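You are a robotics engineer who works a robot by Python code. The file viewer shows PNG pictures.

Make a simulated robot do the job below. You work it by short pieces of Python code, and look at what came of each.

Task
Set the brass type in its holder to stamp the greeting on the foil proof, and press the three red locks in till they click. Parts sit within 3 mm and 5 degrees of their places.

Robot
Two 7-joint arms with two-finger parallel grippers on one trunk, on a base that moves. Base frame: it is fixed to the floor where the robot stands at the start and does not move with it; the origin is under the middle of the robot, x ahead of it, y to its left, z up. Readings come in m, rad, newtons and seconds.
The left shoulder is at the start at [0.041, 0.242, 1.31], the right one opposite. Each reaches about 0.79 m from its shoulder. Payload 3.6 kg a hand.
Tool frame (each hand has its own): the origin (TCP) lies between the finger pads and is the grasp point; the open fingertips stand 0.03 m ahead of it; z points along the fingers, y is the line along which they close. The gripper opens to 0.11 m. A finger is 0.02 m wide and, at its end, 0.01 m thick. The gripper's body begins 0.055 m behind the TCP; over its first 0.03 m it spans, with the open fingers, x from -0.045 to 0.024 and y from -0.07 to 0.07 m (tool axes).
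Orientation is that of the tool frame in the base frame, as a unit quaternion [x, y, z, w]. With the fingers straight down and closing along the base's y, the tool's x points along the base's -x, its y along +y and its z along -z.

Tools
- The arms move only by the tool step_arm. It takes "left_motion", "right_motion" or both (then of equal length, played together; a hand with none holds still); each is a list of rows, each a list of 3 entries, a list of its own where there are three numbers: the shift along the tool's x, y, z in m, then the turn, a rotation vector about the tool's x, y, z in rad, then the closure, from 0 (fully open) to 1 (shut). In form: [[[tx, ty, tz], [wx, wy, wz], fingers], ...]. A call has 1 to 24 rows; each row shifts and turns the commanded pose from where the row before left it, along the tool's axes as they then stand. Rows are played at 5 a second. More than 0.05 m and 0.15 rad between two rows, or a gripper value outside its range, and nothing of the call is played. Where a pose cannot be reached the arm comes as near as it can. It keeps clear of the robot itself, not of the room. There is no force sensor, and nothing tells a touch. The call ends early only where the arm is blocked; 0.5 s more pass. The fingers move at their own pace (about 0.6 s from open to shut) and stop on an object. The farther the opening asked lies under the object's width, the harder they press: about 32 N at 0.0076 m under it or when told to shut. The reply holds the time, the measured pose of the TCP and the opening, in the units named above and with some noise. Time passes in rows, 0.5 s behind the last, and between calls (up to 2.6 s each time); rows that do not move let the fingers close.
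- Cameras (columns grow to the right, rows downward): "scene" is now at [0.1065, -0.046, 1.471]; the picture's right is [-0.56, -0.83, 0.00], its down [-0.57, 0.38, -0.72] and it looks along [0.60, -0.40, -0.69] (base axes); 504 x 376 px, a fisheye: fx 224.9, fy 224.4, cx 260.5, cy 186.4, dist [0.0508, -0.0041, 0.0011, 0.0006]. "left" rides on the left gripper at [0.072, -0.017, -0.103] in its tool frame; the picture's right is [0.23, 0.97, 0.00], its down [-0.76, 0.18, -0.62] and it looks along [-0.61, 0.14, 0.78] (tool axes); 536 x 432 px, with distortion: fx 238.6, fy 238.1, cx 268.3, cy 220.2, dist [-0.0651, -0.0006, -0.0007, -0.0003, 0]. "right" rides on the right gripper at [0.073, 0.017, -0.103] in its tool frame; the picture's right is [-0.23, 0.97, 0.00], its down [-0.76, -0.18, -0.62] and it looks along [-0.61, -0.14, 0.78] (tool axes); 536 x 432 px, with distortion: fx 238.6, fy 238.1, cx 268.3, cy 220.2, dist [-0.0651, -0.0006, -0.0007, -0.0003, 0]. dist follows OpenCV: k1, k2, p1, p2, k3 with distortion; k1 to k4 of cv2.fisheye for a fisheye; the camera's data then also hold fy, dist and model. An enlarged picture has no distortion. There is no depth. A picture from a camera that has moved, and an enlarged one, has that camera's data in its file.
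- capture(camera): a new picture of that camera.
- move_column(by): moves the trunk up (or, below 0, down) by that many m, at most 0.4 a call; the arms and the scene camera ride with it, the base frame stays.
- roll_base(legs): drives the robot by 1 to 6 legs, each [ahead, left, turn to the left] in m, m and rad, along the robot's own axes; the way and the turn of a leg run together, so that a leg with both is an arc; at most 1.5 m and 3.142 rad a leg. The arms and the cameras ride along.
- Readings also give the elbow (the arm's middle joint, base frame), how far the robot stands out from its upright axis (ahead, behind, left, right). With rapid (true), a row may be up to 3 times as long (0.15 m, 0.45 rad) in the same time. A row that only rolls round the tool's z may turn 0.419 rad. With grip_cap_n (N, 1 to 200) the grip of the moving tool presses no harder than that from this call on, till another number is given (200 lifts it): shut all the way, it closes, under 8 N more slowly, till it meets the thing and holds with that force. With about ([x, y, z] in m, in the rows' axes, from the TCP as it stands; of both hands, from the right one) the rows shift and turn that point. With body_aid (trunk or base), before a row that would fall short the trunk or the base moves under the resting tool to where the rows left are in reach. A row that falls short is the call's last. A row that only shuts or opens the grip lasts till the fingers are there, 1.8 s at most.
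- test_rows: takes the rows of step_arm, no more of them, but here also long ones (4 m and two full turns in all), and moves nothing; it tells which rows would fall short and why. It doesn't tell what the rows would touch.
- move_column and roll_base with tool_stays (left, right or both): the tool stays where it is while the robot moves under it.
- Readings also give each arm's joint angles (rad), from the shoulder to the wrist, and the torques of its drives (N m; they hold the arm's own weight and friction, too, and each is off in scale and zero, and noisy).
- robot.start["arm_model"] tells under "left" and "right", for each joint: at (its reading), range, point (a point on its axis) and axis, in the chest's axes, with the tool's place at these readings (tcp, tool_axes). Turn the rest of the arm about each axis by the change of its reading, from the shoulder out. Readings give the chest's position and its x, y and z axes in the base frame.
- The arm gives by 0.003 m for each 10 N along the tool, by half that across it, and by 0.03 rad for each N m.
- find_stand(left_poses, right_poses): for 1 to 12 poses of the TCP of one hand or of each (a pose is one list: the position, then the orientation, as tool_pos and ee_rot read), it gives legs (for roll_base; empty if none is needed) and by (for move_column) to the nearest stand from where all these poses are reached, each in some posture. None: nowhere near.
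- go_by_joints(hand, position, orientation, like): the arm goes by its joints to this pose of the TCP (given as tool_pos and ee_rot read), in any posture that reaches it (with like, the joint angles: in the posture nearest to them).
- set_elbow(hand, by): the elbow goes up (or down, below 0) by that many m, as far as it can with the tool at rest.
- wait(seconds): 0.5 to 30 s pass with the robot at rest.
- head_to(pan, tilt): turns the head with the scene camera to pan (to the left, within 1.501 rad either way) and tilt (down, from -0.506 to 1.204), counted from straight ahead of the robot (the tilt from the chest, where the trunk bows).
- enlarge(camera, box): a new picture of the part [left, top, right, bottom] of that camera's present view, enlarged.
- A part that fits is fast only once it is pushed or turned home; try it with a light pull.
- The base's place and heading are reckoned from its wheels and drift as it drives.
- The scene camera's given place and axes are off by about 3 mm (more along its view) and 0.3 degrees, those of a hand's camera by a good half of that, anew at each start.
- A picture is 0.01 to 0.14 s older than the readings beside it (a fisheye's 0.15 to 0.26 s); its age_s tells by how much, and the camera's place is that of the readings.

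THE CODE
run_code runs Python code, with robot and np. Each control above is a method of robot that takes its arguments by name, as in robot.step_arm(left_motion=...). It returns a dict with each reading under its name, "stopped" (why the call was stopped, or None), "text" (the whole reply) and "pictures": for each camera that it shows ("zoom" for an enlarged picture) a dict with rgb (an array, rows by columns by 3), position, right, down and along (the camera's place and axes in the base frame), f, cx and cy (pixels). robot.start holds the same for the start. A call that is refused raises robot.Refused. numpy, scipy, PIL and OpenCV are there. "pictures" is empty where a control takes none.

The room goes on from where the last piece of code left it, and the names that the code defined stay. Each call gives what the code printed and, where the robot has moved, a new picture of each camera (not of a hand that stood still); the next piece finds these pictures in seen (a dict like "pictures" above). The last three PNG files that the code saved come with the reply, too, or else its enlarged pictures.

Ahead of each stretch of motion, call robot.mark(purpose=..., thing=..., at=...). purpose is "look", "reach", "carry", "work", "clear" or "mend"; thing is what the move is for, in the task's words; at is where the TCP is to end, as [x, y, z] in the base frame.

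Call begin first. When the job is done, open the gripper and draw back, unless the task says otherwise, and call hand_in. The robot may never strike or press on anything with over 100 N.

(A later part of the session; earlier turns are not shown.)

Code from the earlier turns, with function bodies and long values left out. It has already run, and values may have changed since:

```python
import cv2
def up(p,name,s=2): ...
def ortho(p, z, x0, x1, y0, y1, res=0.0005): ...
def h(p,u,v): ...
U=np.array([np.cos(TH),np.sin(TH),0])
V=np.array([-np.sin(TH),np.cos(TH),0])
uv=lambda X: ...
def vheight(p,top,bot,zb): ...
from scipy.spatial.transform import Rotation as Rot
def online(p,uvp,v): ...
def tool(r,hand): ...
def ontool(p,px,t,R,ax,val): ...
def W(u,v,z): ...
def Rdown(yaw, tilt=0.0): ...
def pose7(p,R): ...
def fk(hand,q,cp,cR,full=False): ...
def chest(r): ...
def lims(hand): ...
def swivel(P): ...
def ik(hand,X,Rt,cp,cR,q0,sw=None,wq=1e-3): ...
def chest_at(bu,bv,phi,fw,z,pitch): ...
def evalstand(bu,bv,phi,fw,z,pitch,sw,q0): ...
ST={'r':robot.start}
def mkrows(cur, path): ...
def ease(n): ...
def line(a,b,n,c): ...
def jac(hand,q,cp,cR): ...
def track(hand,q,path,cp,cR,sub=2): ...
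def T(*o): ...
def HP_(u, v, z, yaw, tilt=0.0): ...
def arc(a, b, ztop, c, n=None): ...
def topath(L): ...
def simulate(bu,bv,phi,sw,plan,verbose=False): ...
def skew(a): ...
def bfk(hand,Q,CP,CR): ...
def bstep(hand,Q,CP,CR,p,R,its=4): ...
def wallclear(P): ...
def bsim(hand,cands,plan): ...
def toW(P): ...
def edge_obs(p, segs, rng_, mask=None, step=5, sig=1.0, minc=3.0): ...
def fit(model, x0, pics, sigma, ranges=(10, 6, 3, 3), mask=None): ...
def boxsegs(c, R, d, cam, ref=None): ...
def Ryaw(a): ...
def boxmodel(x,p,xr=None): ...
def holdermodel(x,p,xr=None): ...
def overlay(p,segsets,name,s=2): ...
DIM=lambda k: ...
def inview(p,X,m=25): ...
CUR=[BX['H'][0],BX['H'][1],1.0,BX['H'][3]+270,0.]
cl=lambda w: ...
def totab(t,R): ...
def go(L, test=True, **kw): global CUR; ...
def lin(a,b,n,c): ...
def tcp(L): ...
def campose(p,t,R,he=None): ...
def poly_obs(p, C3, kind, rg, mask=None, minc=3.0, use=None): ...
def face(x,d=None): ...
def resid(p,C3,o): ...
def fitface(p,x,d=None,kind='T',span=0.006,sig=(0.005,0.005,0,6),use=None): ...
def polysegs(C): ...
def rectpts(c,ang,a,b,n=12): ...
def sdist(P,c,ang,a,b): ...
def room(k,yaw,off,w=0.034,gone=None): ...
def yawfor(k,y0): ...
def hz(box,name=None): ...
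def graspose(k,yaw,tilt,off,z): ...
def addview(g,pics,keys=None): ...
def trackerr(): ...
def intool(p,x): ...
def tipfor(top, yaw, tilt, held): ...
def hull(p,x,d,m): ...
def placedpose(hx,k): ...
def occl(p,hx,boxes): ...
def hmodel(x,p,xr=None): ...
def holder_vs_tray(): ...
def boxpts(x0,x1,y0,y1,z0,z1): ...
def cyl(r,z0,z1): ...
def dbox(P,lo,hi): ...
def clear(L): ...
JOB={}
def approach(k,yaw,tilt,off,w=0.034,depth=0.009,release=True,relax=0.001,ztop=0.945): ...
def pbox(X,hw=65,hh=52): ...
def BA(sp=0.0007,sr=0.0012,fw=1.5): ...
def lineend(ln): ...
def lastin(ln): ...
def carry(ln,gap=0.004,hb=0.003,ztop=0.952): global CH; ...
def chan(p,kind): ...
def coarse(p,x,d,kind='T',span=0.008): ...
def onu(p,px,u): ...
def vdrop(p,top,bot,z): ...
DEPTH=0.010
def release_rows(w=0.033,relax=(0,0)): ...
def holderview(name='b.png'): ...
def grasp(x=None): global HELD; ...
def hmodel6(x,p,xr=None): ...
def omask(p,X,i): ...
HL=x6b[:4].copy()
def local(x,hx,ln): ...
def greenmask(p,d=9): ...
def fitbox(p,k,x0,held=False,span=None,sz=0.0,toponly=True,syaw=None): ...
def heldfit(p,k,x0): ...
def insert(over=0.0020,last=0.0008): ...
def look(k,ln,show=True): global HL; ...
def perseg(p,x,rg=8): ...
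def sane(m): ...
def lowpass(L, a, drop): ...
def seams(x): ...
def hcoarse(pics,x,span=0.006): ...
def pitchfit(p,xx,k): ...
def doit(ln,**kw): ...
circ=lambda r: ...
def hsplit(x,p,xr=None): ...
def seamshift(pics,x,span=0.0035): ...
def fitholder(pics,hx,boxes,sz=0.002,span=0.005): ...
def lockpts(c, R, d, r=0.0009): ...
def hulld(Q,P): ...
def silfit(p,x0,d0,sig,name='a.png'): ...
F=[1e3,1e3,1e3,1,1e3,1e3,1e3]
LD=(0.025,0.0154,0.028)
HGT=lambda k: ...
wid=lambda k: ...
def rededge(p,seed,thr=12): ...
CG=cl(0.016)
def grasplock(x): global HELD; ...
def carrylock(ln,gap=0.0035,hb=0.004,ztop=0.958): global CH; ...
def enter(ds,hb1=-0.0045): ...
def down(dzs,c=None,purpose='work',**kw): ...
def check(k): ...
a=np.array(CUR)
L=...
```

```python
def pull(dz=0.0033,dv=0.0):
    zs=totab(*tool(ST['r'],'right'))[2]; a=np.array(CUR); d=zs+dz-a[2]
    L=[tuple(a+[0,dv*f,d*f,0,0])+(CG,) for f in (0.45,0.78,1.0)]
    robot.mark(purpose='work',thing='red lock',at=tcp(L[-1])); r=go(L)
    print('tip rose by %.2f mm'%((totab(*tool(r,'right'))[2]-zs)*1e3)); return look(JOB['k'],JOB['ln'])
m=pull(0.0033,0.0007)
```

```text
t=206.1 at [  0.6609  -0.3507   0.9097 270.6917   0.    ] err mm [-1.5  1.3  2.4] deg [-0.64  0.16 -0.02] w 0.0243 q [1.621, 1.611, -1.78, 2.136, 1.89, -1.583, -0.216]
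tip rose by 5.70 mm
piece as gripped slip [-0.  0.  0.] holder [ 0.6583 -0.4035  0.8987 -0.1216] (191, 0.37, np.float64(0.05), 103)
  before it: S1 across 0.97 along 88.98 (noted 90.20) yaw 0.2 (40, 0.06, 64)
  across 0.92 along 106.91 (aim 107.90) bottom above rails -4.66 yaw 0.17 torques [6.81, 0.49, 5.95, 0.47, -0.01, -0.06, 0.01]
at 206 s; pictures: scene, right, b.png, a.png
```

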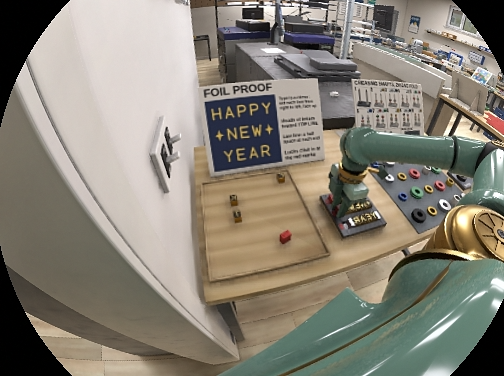

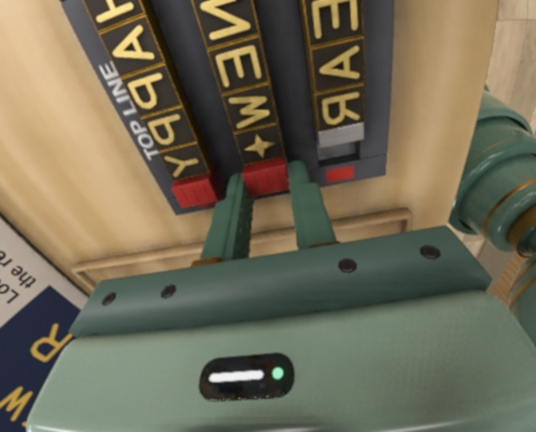

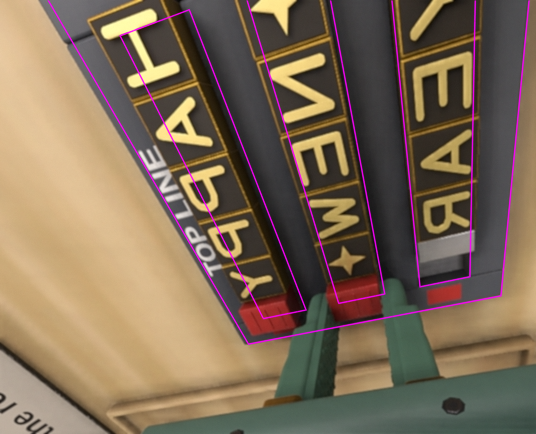

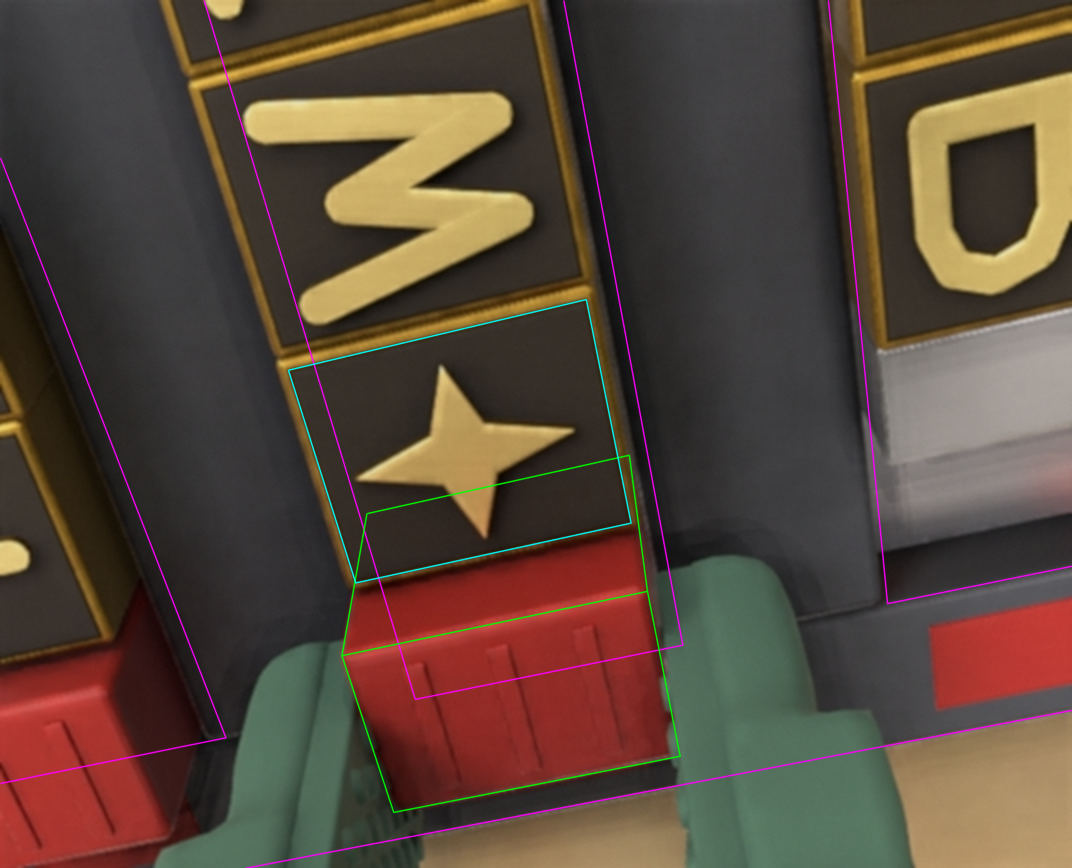

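```python
r=robot.capture(camera='right'); print([k for k in r if k!='pictures'])
if 'right_tool_pos' in r:
    print(totab(*tool(r,'right')),CUR,r['right_joint angles'],r['right_joint torques'],r['clock'])
print(ST['r']['text'])
am=robot.start['arm_model']['right']; print(am)
```

```text
['stopped', 'text', 'taken']
clock: 206.1
left_tool_pos: [0.4187, 0.3555, 0.9984]
left_ee_rot: [-0.059, 0.998, 0.0, -0.001]
left_grip_width: 0.11
left_joint angles: [0.876, 1.82, -0.942, 2.346, 2.046, -1.576, 1.052]
left_joint torques: [3.91, 7.23, 5.48, -0.53, -0.04, -0.02, -0.08]
left_elbow: [0.1532, 0.4511, 1.2601]
right_tool_pos: [0.565, -0.4877, 0.9421]
right_ee_rot: [-0.624, 0.782, 0.001, 0.001]
right_grip_width: 0.0243
right_joint angles: [1.621, 1.611, -1.78, 2.136, 1.89, -1.583, -0.216]
right_joint torques: [6.81, 0.49, 5.95, 0.47, -0.01, -0.06, 0.01]
right_elbow: [0.3271, -0.6377, 1.2049]
right joints allow a turn about the tool's z of: [3.142, -2.793]
trunk travel left (down, up): [-0.324, 0.439]
robot x, y, heading: [0.1792, -0.0941, 0.12]
stands out: [0.395, 0.306, 0.62, 0.619]
chest position: [0.2272, -0.0911, 1.213]
chest axes: [[0.985, 0.1189, -0.125], [-0.1199, 0.9928, -0.0001], [0.1241, 0.0151, 0.9922]]
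head pan, tilt: [-0.588, 0.763]
{'at': [0.30997, 2.32251, -0.01326, 2.12773, 2.8599, -1.70746, 0.91071], 'range': [[-1.15192, 2.96706], [-0.40143, 2.56563], [-2.56563, 2.56563], [0.03491, 2.51327], [-2.86234, 2.86234], [-2.86234, 2.86234], [-3.00197, 3.00197]], 'point': [[0.0195, -0.1735, 0.0003], [0.0195, -0.2415, 0.0003], [0.0, -0.3098, 0.0612], [-0.0177, -0.4696, 0.2118], [0.0768, -0.453, 0.224], [0.2571, -0.3789, 0.2059], [0.2605, -0.3789, 0.151]], 'axis': [[0.0, -1.0, 0.0002], [-0.9522, 0.0, -0.3054], [-0.2086, -0.7304, 0.6504], [-0.2104, 0.683, 0.6995], [0.921, 0.3784, -0.0924], [0.7146, -0.5292, -0.4575], [0.0607, -0.0002, -0.9982]], 'slides': [False, False, False, False, False, False, False], 'tcp': [0.2687, -0.3789, 0.0162], 'tool_axes': [[-0.9982, -0.0027, -0.0607], [-0.0026, 1.0, -0.0004], [0.0607, -0.0002, -0.9982]]}
at 206 s; pictures: none, as the robot has not moved
```

```python
def jac(r):
    q=np.array(r['right_joint angles'])-am['at']; R=np.eye(3); t=np.zeros(3); A=[];P=[]
    for i in range(7):
        a=R@np.array(am['axis'][i]); p=R@np.array(am['point'][i])+t; A.append(a);P.append(p)
        Ri=Rot.from_rotvec(a*q[i]).as_matrix(); R=Ri@R; t=Ri@(t-p)+p
    e=R@np.array(am['tcp'])+t; C=np.array(r['chest axes']).T
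    e=e+C.T@np.array([0,0,-0.04])
    J=np.array([C@np.cross(a,e-p) for a,p in zip(A,P)]); return np.c_[J@U,J@V,J[:,2]]
J=jac(ST['r']); print(np.round(J,3))
fz=lambda tau,t0:np.round(np.linalg.lstsq(J,np.array(tau)-t0,rcond=None)[0],1)
t0=np.array([6.4,0.8,5.95,0.6,-0.05,0,0])
print('L1 on rail',fz([4.39,1.08,4.52,-0.28,-0.42,-0.31,-0.09],t0))
print('L1 free',fz([6.06,0.9,5.92,0.74,-0.11,0.05,-0.05],t0),fz([6.81,0.49,5.95,0.47,-0.01,-0.06,0.01],t0),fz([6.96,1.11,6.15,0.81,0.04,-0.07,0.01],t0))
print('L1 press',fz([-0.57,-0.16,-0.28,-0.37,-0.16,0.41,-0.04],t0))
r3=dict(ST['r']); r3['right_joint angles']=[1.609,1.506,-1.747,1.96,1.932,-1.58,-0.291]; J=jac(r3); t0=np.array([7.6,0.6,6.0,0.1,-0.05,-0.05,0])
for n,tau in [('free',[8.54,0.22,6.46,0.1,-0.01,-0.1,0.02]),('enter',[6.63,1.91,5.24,-0.06,-0.45,-0.36,-0.08]),('p1',[2.81,2.82,2.11,-1.1,-0.58,-0.63,-0.07]),('p2',[0.27,0.9,-0.15,-1.11,-0.6,-0.2,-0.08]),('pull',[7.62,3.99,6.53,-0.58,-0.7,-1.1,-0.02])]: print('L3',n,fz(tau,t0))
J=jac(ST['r'])
holderview()
```

```text
[[ 0.292  0.105  0.269]
 [-0.082 -0.339  0.014]
 [ 0.296  0.094  0.277]
 [-0.217  0.271  0.036]
 [-0.173  0.141  0.001]
 [ 0.042  0.195  0.001]
 [-0.     0.     0.   ]]
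L1 on rail [ 1.  -1.5 -6.8]
L1 free [-0.4 -0.1 -0.2] [ 0.8  0.4 -0.3] [-1.  -0.4  2.6]
L1 press [  1.7   1.4 -26.5]
L3 free [0.7 0.6 1.4]
L3 enter [-1.7 -2.6 -0.2]
L3 p1 [ -1.9  -5.1 -10.5]
L3 p2 [  1.2  -1.8 -22.6]
L3 pull [-4.1 -6.8  7.4]
at 206 s; pictures: b.png
```

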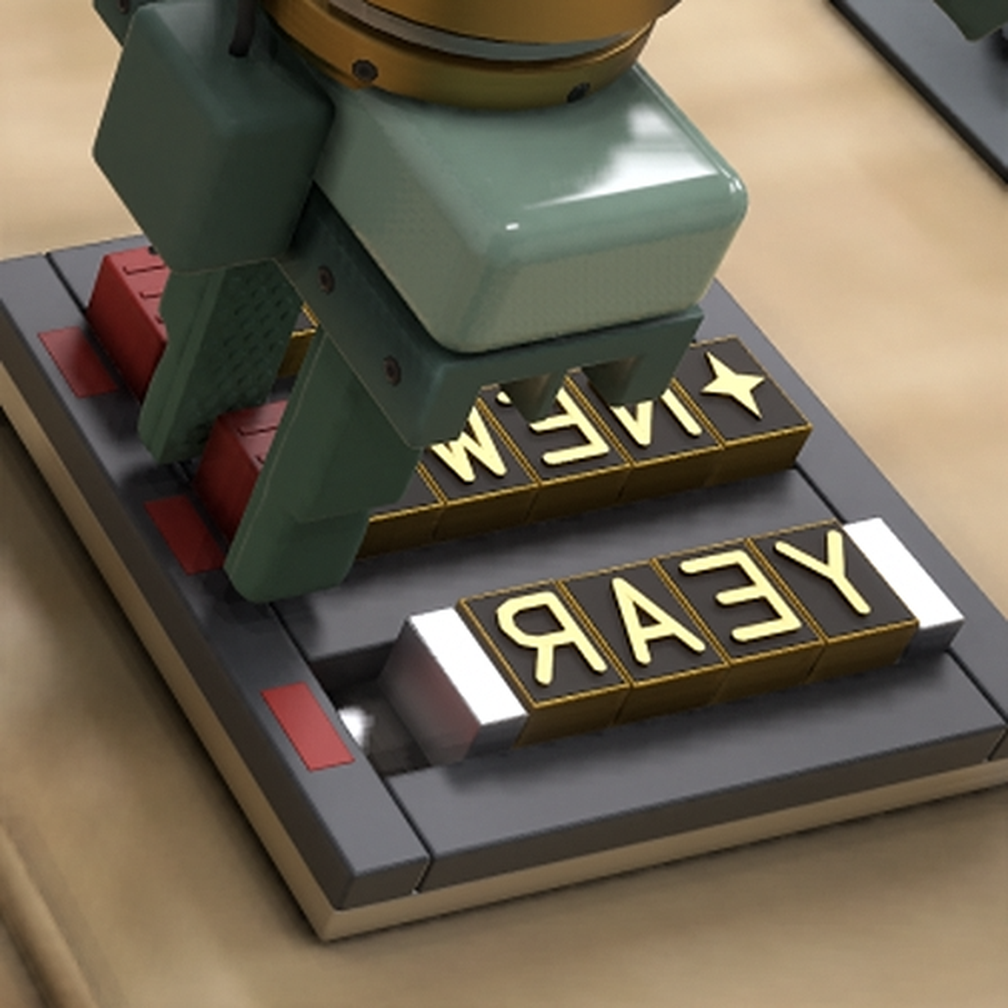

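```python
a=np.array(CUR)
L=[(a[0]+0.0002,a[1]-0.0002,0.914,a[3],0,CG),(a[0]+0.0003,a[1]-0.0004,0.9185,a[3],0,CG)]
robot.mark(purpose='mend',thing='red lock',at=tcp(L[-1])); go(L)
m=look('L1',1); T0=np.array([6.4,0.8,5.95,0.6,-0.05,0,0]); print(fz(ST['r']['right_joint torques'],T0))
```

```text
t=206.7 at [  0.6612  -0.3511   0.9185 270.6917   0.    ] err mm [-0.4  1.2  0.1] deg [-0.73  0.41  0.03] w 0.0243 q [1.63, 1.623, -1.761, 2.142, 1.916, -1.611, -0.213]
piece as gripped slip [ 0. -0.  0.] holder [ 0.6602 -0.4043  0.8998  0.2163] (193, 0.3, np.float64(-0.1), 168)
  before it: S1 across -0.42 along 89.14 (noted 90.20) yaw -0.2 (40, 0.2, 58)
  across 0.72 along 107.28 (aim 107.90) bottom above rails 0.74 yaw -0.26 torques [6.28, 1.39, 5.84, 0.08, -0.35, -0.48, -0.01]
[ 0.1 -1.9  0.2]
at 207 s; pictures: scene, right, b.png, a.png
```

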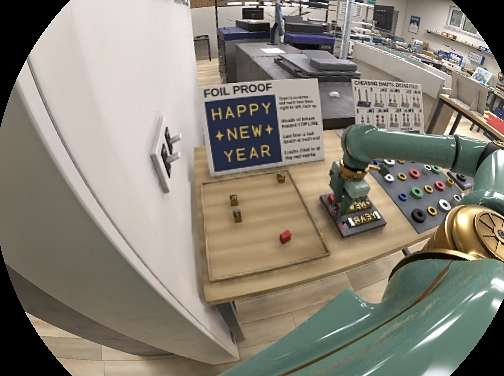

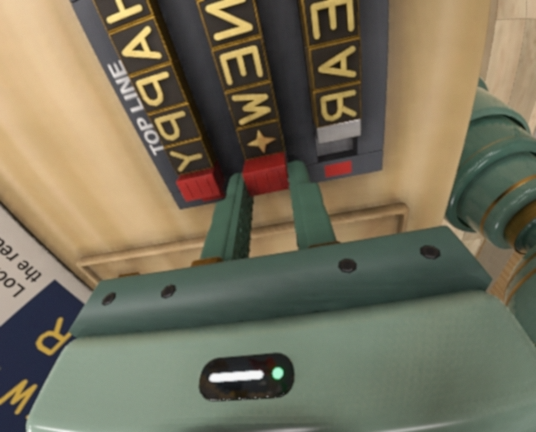

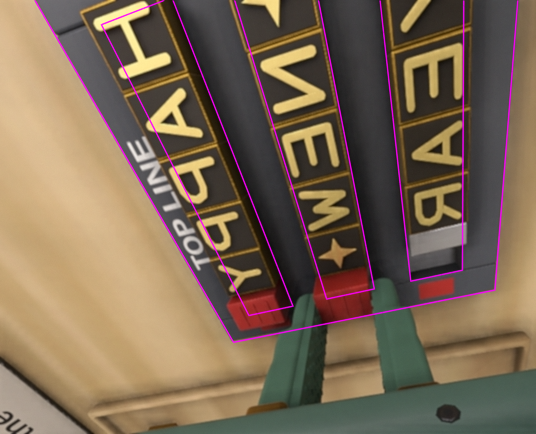

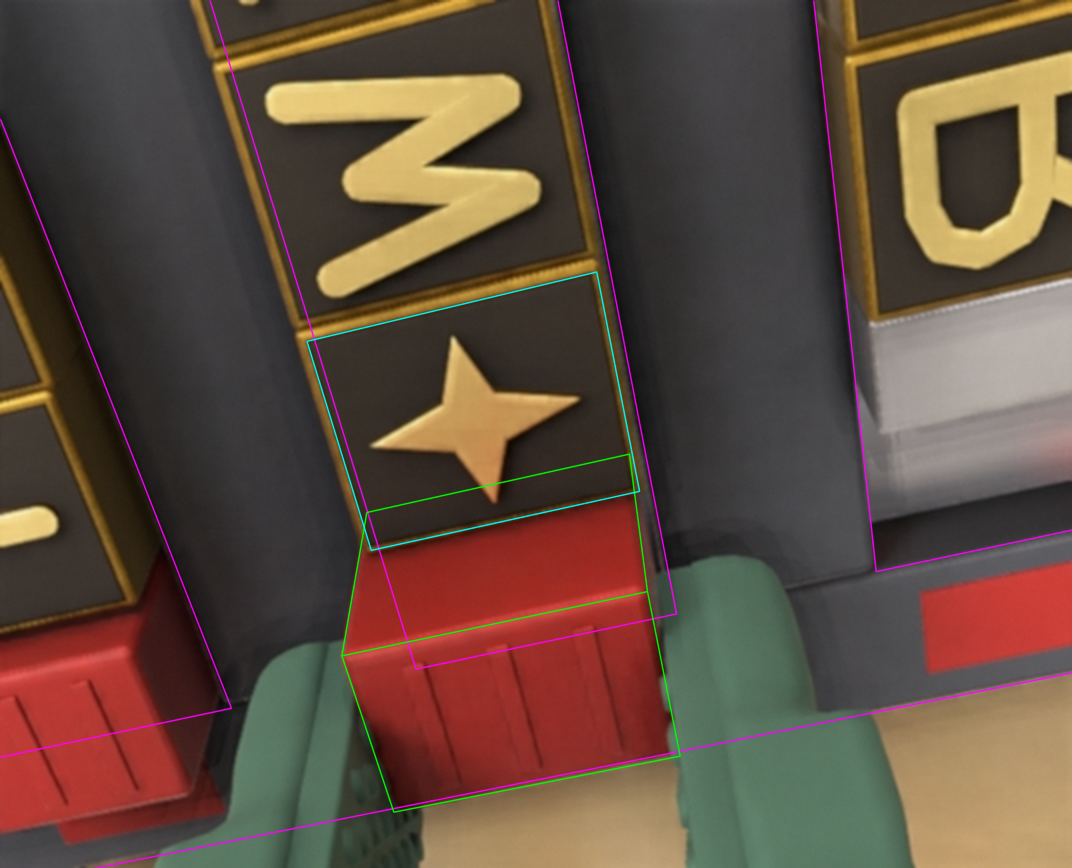

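```python
a=np.array(CUR)
L=[(0.6608,-0.3510,0.9170,a[3],0,CG),(0.6608,-0.3510,0.9145,a[3],0,CG),(0.6608,-0.3509,0.9120,a[3],0,CG)]
robot.mark(purpose='mend',thing='red lock',at=tcp(L[-1])); r=go(L)
f=fz(r['right_joint torques'],T0); print(f); m=look('L1',1,show=False)
if f[2]>-4 and m['hb']<-0.003:
    r=down([0.0035,0.0035,0.003,0.0025,0.002]); print(fz(r['right_joint torques'],T0)); m=look('L1',1)
```

```text
t=207.6 at [  0.6608  -0.3509   0.912  270.6917   0.    ] err mm [0.1 2.  0.9] deg [-0.64  0.18  0.14] w 0.0243 q [1.62, 1.616, -1.77, 2.143, 1.895, -1.592, -0.211]
[-3.6 -1.   1.6]
piece as gripped slip [-0.  0. -0.] holder [ 0.661  -0.4046  0.8995  0.0302] (195, 0.27, np.float64(0.0), 178)
  before it: S1 across -0.24 along 89.36 (noted 90.20) yaw 0.1 (40, 0.31, 52)
  across -0.21 along 108.57 (aim 107.90) bottom above rails -4.61 yaw 0.02 torques [5.56, 1.68, 5.33, 1.3, 0.16, 0.01, -0.03]
t=208.8 at [  0.6608  -0.3509   0.8975 270.6917   0.    ] err mm [-0.   2.4  8.5] deg [-0.64  0.11  0.23] w 0.0243 q [1.6, 1.604, -1.777, 2.129, 1.871, -1.564, -0.222]
[  1.8   3.1 -24.5]
piece as gripped slip [ 0. -0. -0.] holder [ 0.6607 -0.4046  0.899   0.0239] (202, 0.21, np.float64(0.05), 144)
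  before it: S1 across -0.70 along 89.44 (noted 90.20) yaw 0.1 (40, 0.3, 50)
  across 0.01 along 109.03 (aim 107.90) bottom above rails -10.97 yaw 0.03 torques [0.13, -0.73, 0.52, 0.16, 0.05, 0.71, -0.02]
at 209 s; pictures: scene, right, b.png, a.png
```

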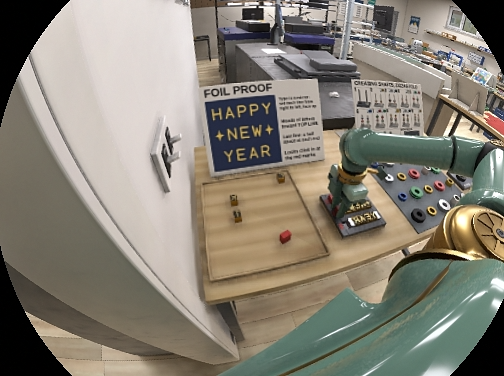

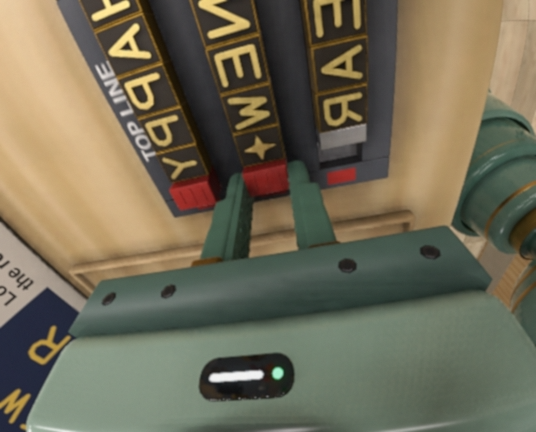

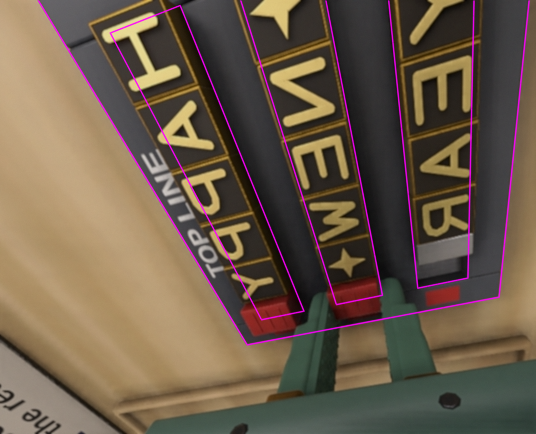

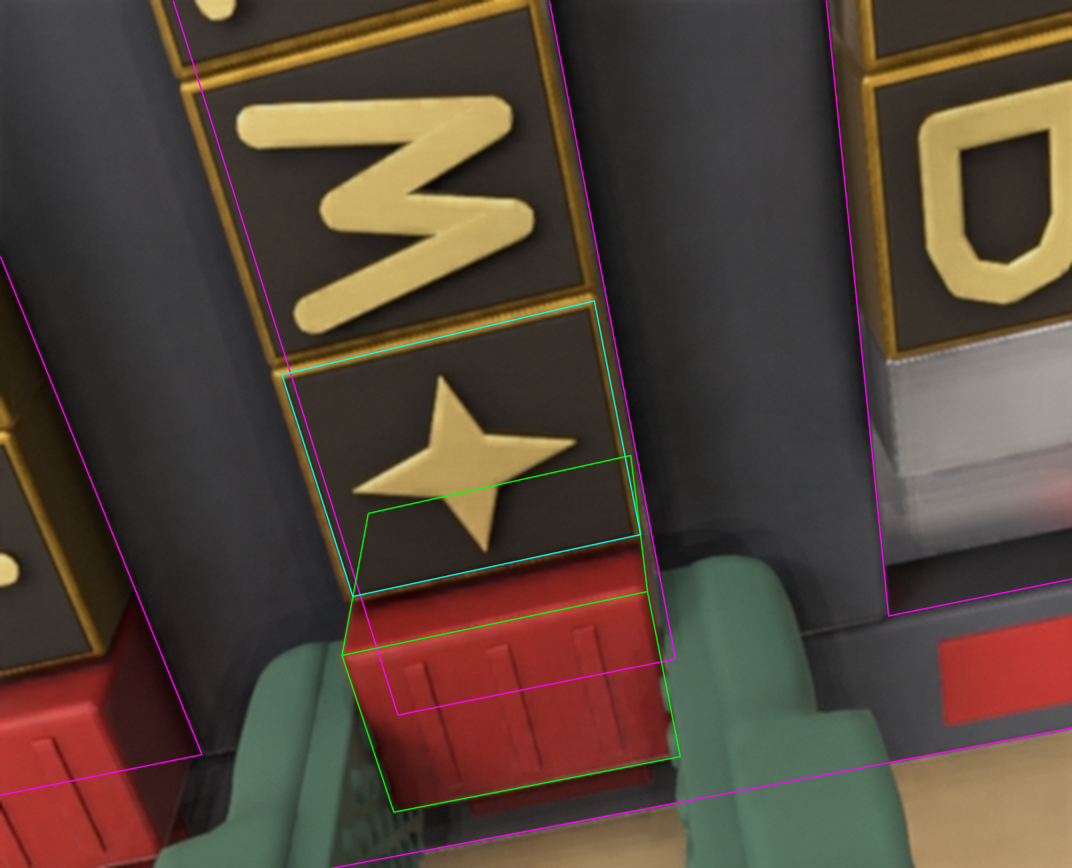

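```python
def pull(F=4.7,dv=0.0):
    f0=fz(ST['r']['right_joint torques'],T0)[2]; a=np.array(CUR); d=(F-f0)/2900.; pa0=JOB['pa']; m0=dict(JOB['m'])
    L=[tuple(a+[0,dv*f,d*f,0,0])+(CG,) for f in (0.45,0.78,1.0)]
    robot.mark(purpose='work',thing='red lock',at=tcp(L[-1])); r=go(L)
    print('force',fz(r['right_joint torques'],T0)); m=look(JOB['k'],JOB['ln'])
    g=lambda p:cv2.cvtColor(p['rgb'],cv2.COLOR_RGB2GRAY).astype(np.float32)[20:250,100:330]
    print('type moved in the hand picture by px',cv2.phaseCorrelate(g(pa0),g(JOB['pa']))); return m
m=pull()
```

```text
t=209.7 at [  0.6608  -0.3509   0.9076 270.6917   0.    ] err mm [ 0.   2.5 -1.6] deg [-0.64  0.18  0.14] w 0.0243 q [1.599, 1.611, -1.772, 2.138, 1.874, -1.569, -0.216]
force [-1.5  0.4  0.4]
piece as gripped slip [ 0. -0. -0.] holder [ 0.6607 -0.4045  0.8989  0.0244] (204, 0.17, np.float64(0.0), 143)
  before it: S1 across -0.69 along 89.39 (noted 90.20) yaw 0.1 (40, 0.31, 51)
  across 0.06 along 108.93 (aim 107.90) bottom above rails -10.96 yaw 0.03 torques [5.91, 0.85, 5.88, 1.04, 0.26, 0.15, -0.05]
type moved in the hand picture by px ((0.022902435846290814, 0.5125307625173434), 1.0280548921558592)
at 210 s; pictures: scene, b.png, a.png
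```

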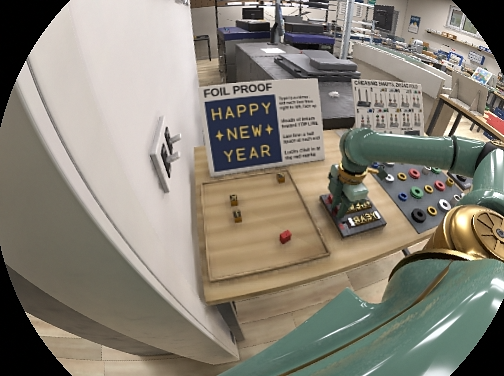

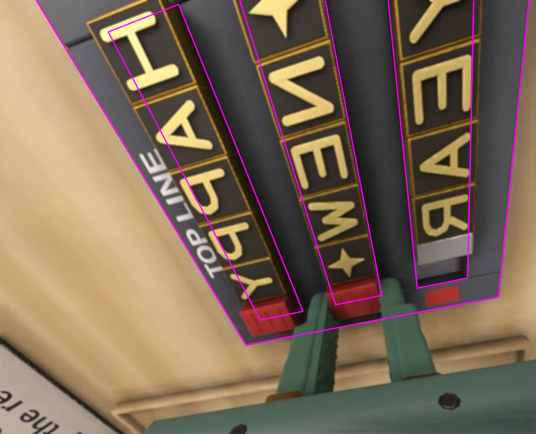

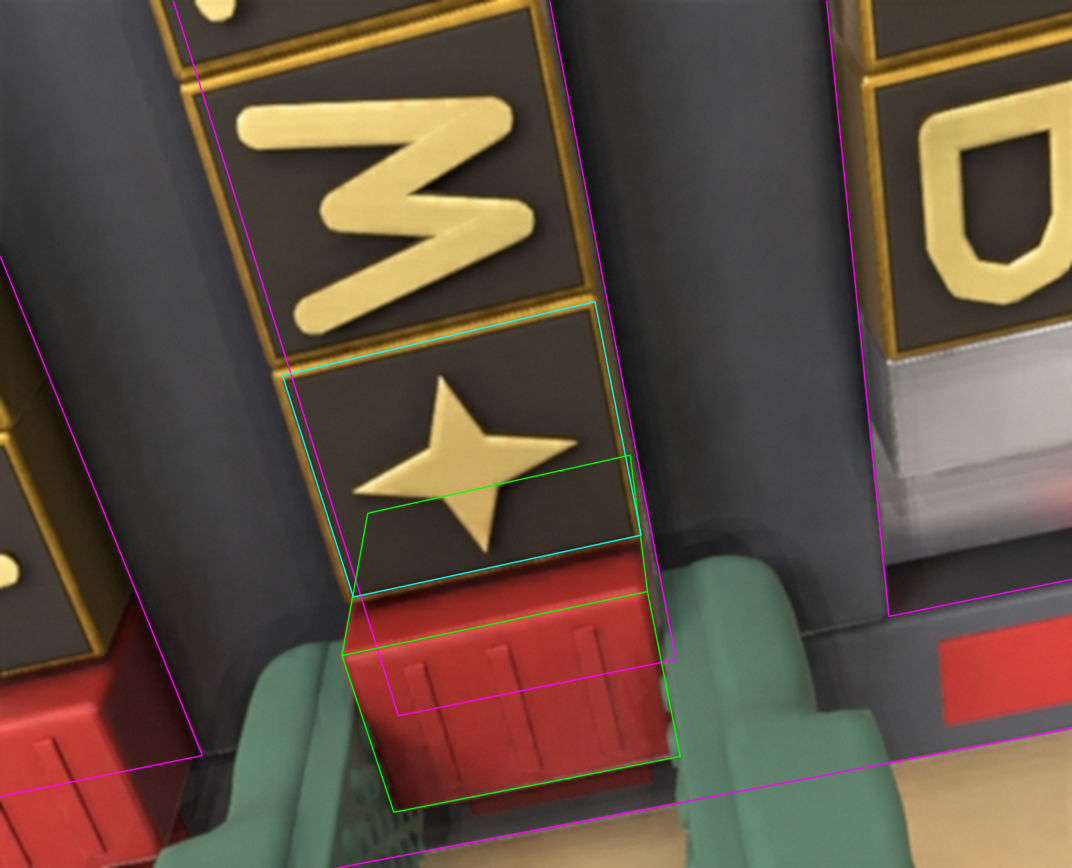

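```python
PSEAT=JOB['pa']
def step(dz):
    r=down([-dz]); tq=np.array(r['right_joint torques']); print('force',fz(tq,T0),'j1+j3',tq[0]+tq[2]); m=look(JOB['k'],JOB['ln'],show=False)
    g=lambda p:cv2.cvtColor(p['rgb'],cv2.COLOR_RGB2GRAY).astype(np.float32)[20:250,100:330]
    print('type moved in the hand picture by px',np.round(cv2.phaseCorrelate(g(PSEAT),g(JOB['pa']))[0],2)); return m
m=step(0.001)
```

```text
t=210.4 at [  0.6608  -0.3509   0.9086 270.6917   0.    ] err mm [-0.2  2.9  1.2] deg [-0.64  0.25  0.05] w 0.0243 q [1.602, 1.609, -1.765, 2.136, 1.887, -1.58, -0.216]
force [-0.5 -1.3  1.8] j1+j3 12.8
piece as gripped slip [ 0.  0. -0.] holder [ 0.6602 -0.4034  0.8998  0.1968] (205, 0.26, np.float64(-0.05), 127)
  before it: S1 across -0.06 along 88.85 (noted 90.20) yaw -0.1 (40, 0.29, 55)
  across 0.46 along 108.27 (aim 107.90) bottom above rails -8.00 yaw -0.15 torques [6.88, 1.44, 5.92, 0.33, -0.03, -0.02, -0.02]
type moved in the hand picture by px [ 2.57 -5.84]
at 210 s; pictures: scene, right, 617_zoom.png, 618_zoom.png, 619_zoom.png
```

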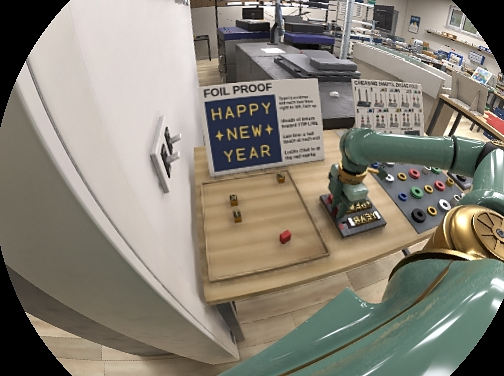

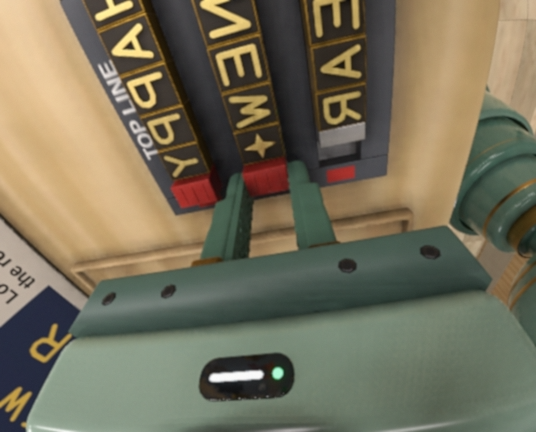

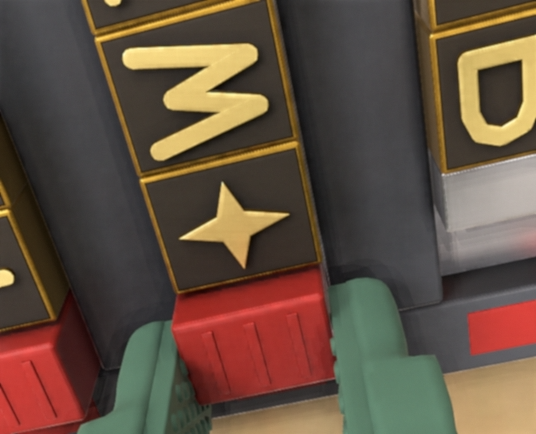

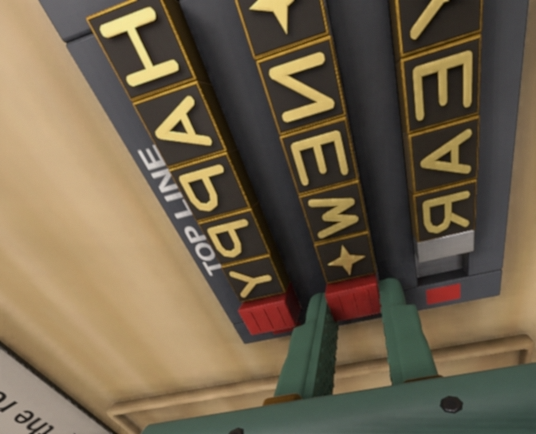

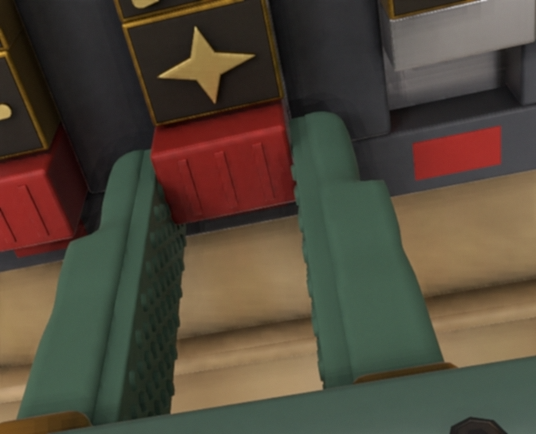

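```python
def jac6(q,r):
    q=np.array(q)-am['at']; R=np.eye(3); t=np.zeros(3); A=[];P=[]
    for i in range(7):
        a=R@np.array(am['axis'][i]); p=R@np.array(am['point'][i])+t; A.append(a);P.append(p)
        Ri=Rot.from_rotvec(a*q[i]).as_matrix(); R=Ri@R; t=Ri@(t-p)+p
    e=R@np.array(am['tcp'])+t; C=np.array(r['chest axes']).T; e=e+C.T@np.array([0,0,-0.04]); B=np.array([U,V,[0,0,1]]).T
    return np.c_[np.array([C@np.cross(a,e-p) for a,p in zip(A,P)])@B,np.array([C@a for a in A])@B]
J6=jac6(ST['r']['right_joint angles'],ST['r']); print(np.round(J6,3)); Pi=np.linalg.pinv(J6); print(np.round(Pi[2],2))
D={'carry':[6.96,1.11,6.15,0.81,0.04,-0.07,0.01],'rail':[4.39,1.08,4.52,-0.28,-0.42,-0.31,-0.09],'in':[6.06,0.9,5.92,0.74,-0.11,0.05,-0.05],'press':[-0.57,-0.16,-0.28,-0.37,-0.16,0.41,-0.04],'freed':[6.81,0.49,5.95,0.47,-0.01,-0.06,0.01],'top':[6.28,1.39,5.84,0.08,-0.35,-0.48,-0.01],'in2':[5.56,1.68,5.33,1.3,0.16,0.01,-0.03],'press2':[0.13,-0.73,0.52,0.16,0.05,0.71,-0.02],'pull':[5.91,0.85,5.88,1.04,0.26,0.15,-0.05],'freed2':[6.88,1.44,5.92,0.33,-0.03,-0.02,-0.02]}
for k,v in D.items(): print(k,np.round(Pi@(np.array(v)-T0),2))
J63=jac6([1.609,1.506,-1.747,1.96,1.932,-1.58,-0.291],ST['r']); P3=np.linalg.pinv(J63); t3=np.array([8.0,0.2,6.26,-0.1,-0.05,-0.05,0])
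for n,tau in [('free',[8.54,0.22,6.46,0.1,-0.01,-0.1,0.02]),('enter',[6.63,1.91,5.24,-0.06,-0.45,-0.36,-0.08]),('p1',[2.81,2.82,2.11,-1.1,-0.58,-0.63,-0.07]),('p2',[0.27,0.9,-0.15,-1.11,-0.6,-0.2,-0.08]),('pull',[7.62,3.99,6.53,-0.58,-0.7,-1.1,-0.02])]: print('L3',n,np.round(P3@(np.array(tau)-t3),2))
q=hz([130,110,270,222]); up(q,'a.png')
xl=placedpose(HL,'L3'); y,e=silfit(q,xl,LD,[.003,.003,.003,3,0,0,0],'b.png'); print(y*F,e,local(y,HL,0)*1e3)
yy,o,e2=fitface(q,placedpose(HL,'Y2'),span=0.004); print(yy,e2,local(yy,HL,0)*1e3)
print(DEPTH)
```

```text
[[ 0.293  0.105  0.269  0.338 -0.941  0.   ]
 [-0.08  -0.344  0.018 -0.088 -0.032 -0.996]
 [ 0.297  0.095  0.276  0.302 -0.953  0.004]
 [-0.218  0.271  0.036  0.27   0.089  0.959]
 [-0.173  0.14   0.001  0.61   0.754 -0.242]
 [ 0.042  0.195  0.     0.846 -0.182 -0.502]
 [-0.    -0.     0.    -0.001  0.003 -1.   ]]
[ 1.59  0.91  1.89  0.96  3.34 -3.93  1.19]
carry [-1.18 -0.48  2.34  0.07 -0.12 -0.01]
rail [ 1.27 -1.73 -6.61  0.03  0.13  0.09]
in [-0.89 -0.27 -0.83  0.12 -0.31  0.05]
press [  1.5    0.89 -26.68   0.19  -0.09   0.03]
freed [ 1.4   0.64  0.63 -0.19  0.41 -0.01]
top [ 0.21 -1.74  0.51 -0.15  0.1   0.01]
in2 [-4.93 -1.54 -0.41  0.43 -0.9   0.03]
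press2 [  1.53   2.74 -24.52   0.1   -0.09   0.01]
pull [-1.56  0.03 -0.06  0.24 -0.13  0.05]
freed2 [-0.3  -1.9   1.15  0.45 -0.05  0.02]
L3 free [-0.69  0.27  1.77 -0.12 -0.05 -0.02]
L3 enter [-5.11 -3.65 -2.5   0.48 -1.37  0.08]
L3 p1 [ -4.77  -6.66 -13.21   0.91  -1.22   0.08]
L3 p2 [ -1.18  -2.95 -24.13   0.47  -0.82   0.09]
L3 pull [-7.82 -7.99  4.44  0.68 -1.61  0.03]
[ 710.2402 -349.2115  912.1586   -7.3711   25.       15.4      28.    ] (115, 2.39) [  4.2097 112.4163  12.3848]
[ 0.706  -0.3716  0.9121  0.2099] (30, 0.11, 25) [-0.0784 90.0557 12.3   ]
0.01
at 210 s; pictures: a.png, b.png
```

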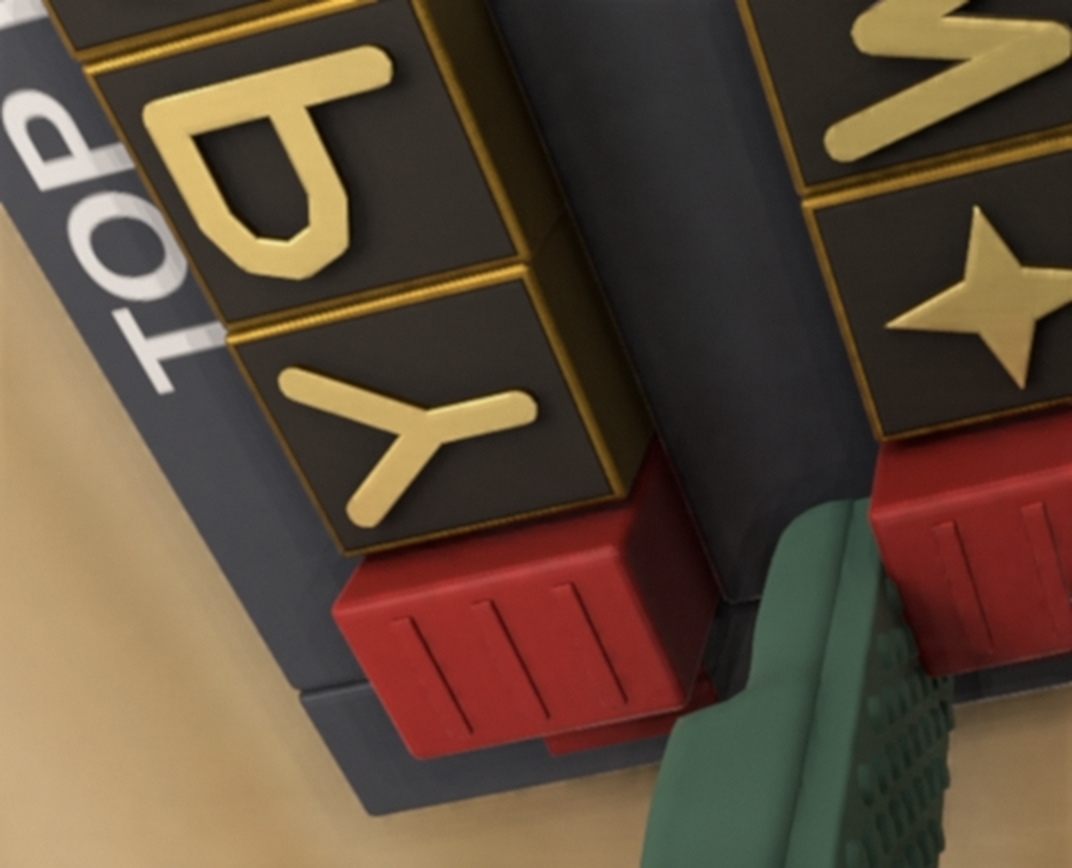

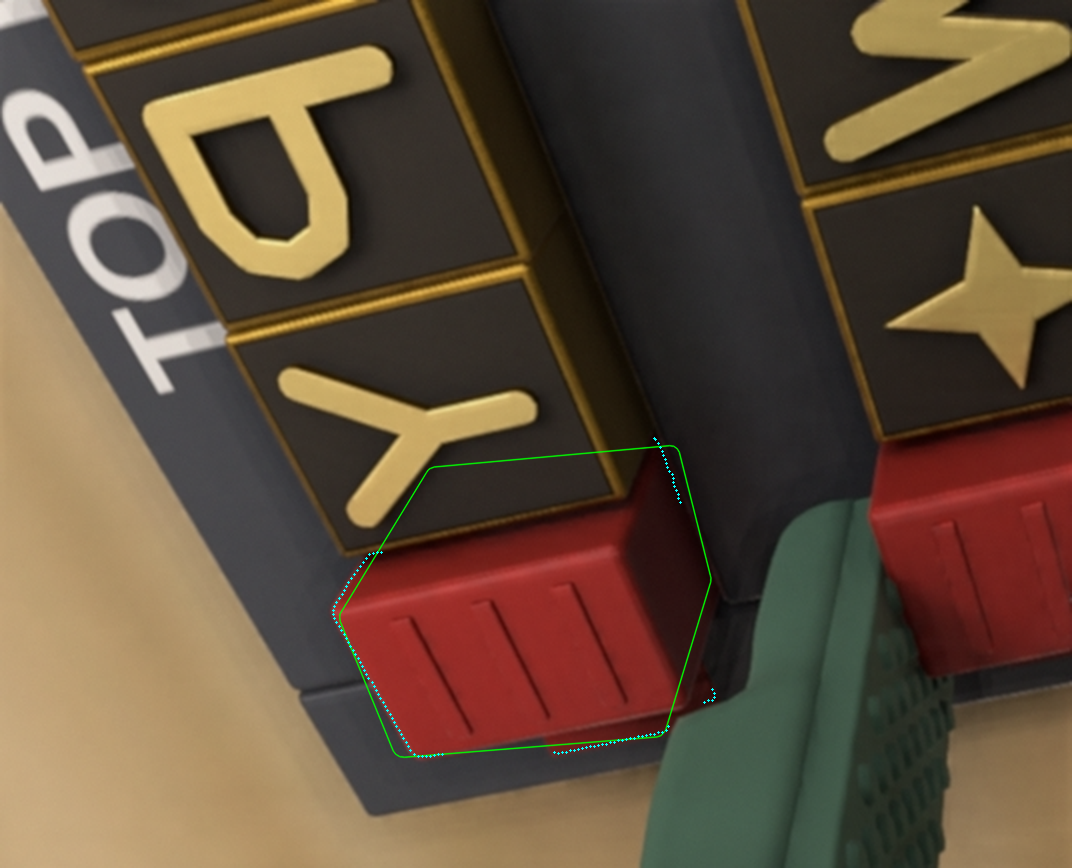

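```python
a=np.array(CUR)
L=[(0.6610,-0.3508,0.9135,a[3],0,CG),(0.6610,-0.3508,0.9182,a[3],0,CG),(0.6608,-0.3509,0.9170,a[3],0,CG),(0.6608,-0.3509,0.9145,a[3],0,CG),(0.6608,-0.3508,0.9115,a[3],0,CG),(0.6608,-0.3507,0.9085,a[3],0,CG)]
robot.mark(purpose='mend',thing='red lock',at=tcp(L[-1])); r=go(L)
def report():
    tq=np.array(ST['r']['right_joint torques']); m=look(JOB['k'],JOB['ln'],show=False)
    g=lambda p:cv2.cvtColor(p['rgb'],cv2.COLOR_RGB2GRAY).astype(np.float32)[20:250,100:330]
    s=np.round(cv2.phaseCorrelate(g(PSEAT),g(JOB['pa']))[0],2); f=np.round(Pi@(tq-T0),1)
    print('==> cmd z %.4f'%CUR[2],'load',f,'px from seat',s,'hb %.2f'%(m['hb']*1e3)); return f,s,m
f,s,m=report(); up(JOB['pa'],'a.png')
```

```text
t=211.8 at [  0.6608  -0.3507   0.9085 270.6917   0.    ] err mm [-1.5  1.  -1. ] deg [-0.64  0.25  0.05] w 0.0243 q [1.592, 1.611, -1.761, 2.136, 1.88, -1.573, -0.218]
piece as gripped slip [ 0.  0. -0.] holder [ 0.6594 -0.4053  0.8988 -0.0916] (202, 0.2, np.float64(0.0), 146)
  before it: S1 across -0.72 along 89.33 (noted 90.20) yaw 0.1 (40, 0.29, 53)
  across -0.22 along 108.50 (aim 107.90) bottom above rails -9.35 yaw 0.14 torques [5.86, 1.46, 5.46, 0.78, 0.13, -0.03, -0.07]
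==> cmd z 0.9085 load [-2.3 -1.7 -0.4  0.4 -0.3  0.1] px from seat [ 0.01 -0.12] hb -9.35
at 212 s; pictures: scene, a.png
```

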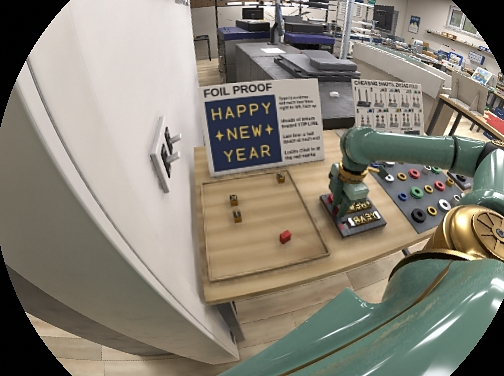

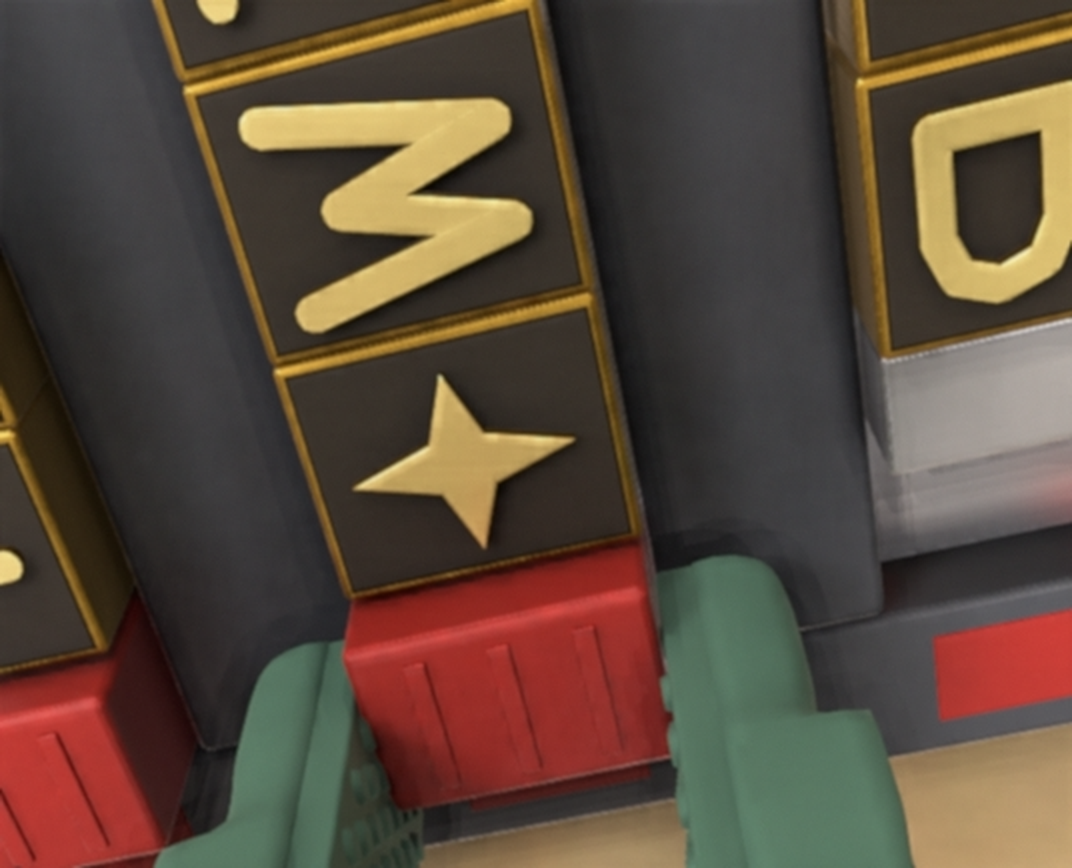

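```python
for i in range(3):
    down([0.002]); f,s,m=report()
up(JOB['pa'],'a.png')
```

```text
t=212.4 at [  0.6608  -0.3507   0.9065 270.6917   0.    ] err mm [ 0.6  2.5 -0.8] deg [-0.64  0.18  0.14] w 0.0243 q [1.59, 1.609, -1.763, 2.135, 1.874, -1.567, -0.218]
piece as gripped slip [-0.  0. -0.] holder [ 0.6613 -0.4041  0.8985  0.0322] (213, 0.24, np.float64(0.0), 140)
  before it: S1 across -0.73 along 89.28 (noted 90.20) yaw 0.1 (40, 0.31, 51)
  across -0.01 along 108.76 (aim 107.90) bottom above rails -10.83 yaw 0.02 torques [5.58, 1.36, 5.4, 0.2, -0.08, 0.08, -0.07]
==> cmd z 0.9065 load [-0.2 -2.  -2.7  0.6 -0.2  0.1] px from seat [0.02 0.36] hb -10.83
t=212.6 at [  0.6608  -0.3507   0.9045 270.6917   0.    ] err mm [0.6 2.5 1.2] deg [-0.64  0.18  0.14] w 0.0243 q [1.59, 1.609, -1.763, 2.133, 1.874, -1.566, -0.222]
piece as gripped slip [-0.  0. -0.] holder [ 0.6613 -0.4042  0.8987  0.0317] (211, 0.21, np.float64(0.0), 134)
  before it: S1 across -0.70 along 89.36 (noted 90.20) yaw 0.1 (40, 0.31, 51)
  across 0.05 along 108.91 (aim 107.90) bottom above rails -11.00 yaw 0.02 torques [4.64, 2.31, 4.72, -0.08, -0.35, -0.16, -0.07]
==> cmd z 0.9045 load [-2.2 -4.5 -4.9  0.8 -0.7  0.1] px from seat [0.09 0.14] hb -11.00
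t=213.0 at [  0.6608  -0.3507   0.9025 270.6917   0.    ] err mm [0.6 2.6 3.2] deg [-0.64  0.2   0.3 ] w 0.0243 q [1.587, 1.607, -1.763, 2.131, 1.873, -1.562, -0.223]
piece as gripped slip [-0.  0. -0.] holder [ 0.6613 -0.4042  0.8987  0.0345] (216, 0.26, np.float64(0.0), 134)
  before it: S1 across -0.28 along 89.38 (noted 90.20) yaw 0.1 (40, 0.3, 51)
  across -0.06 along 108.94 (aim 107.90) bottom above rails -11.05 yaw 0.02 torques [2.68, 0.75, 2.87, -0.17, -0.15, 0.03, -0.03]
==> cmd z 0.9025 load [  0.7  -0.8 -13.    0.2   0.    0. ] px from seat [-0.11  0.2 ] hb -11.05
at 213 s; pictures: scene, a.png
```

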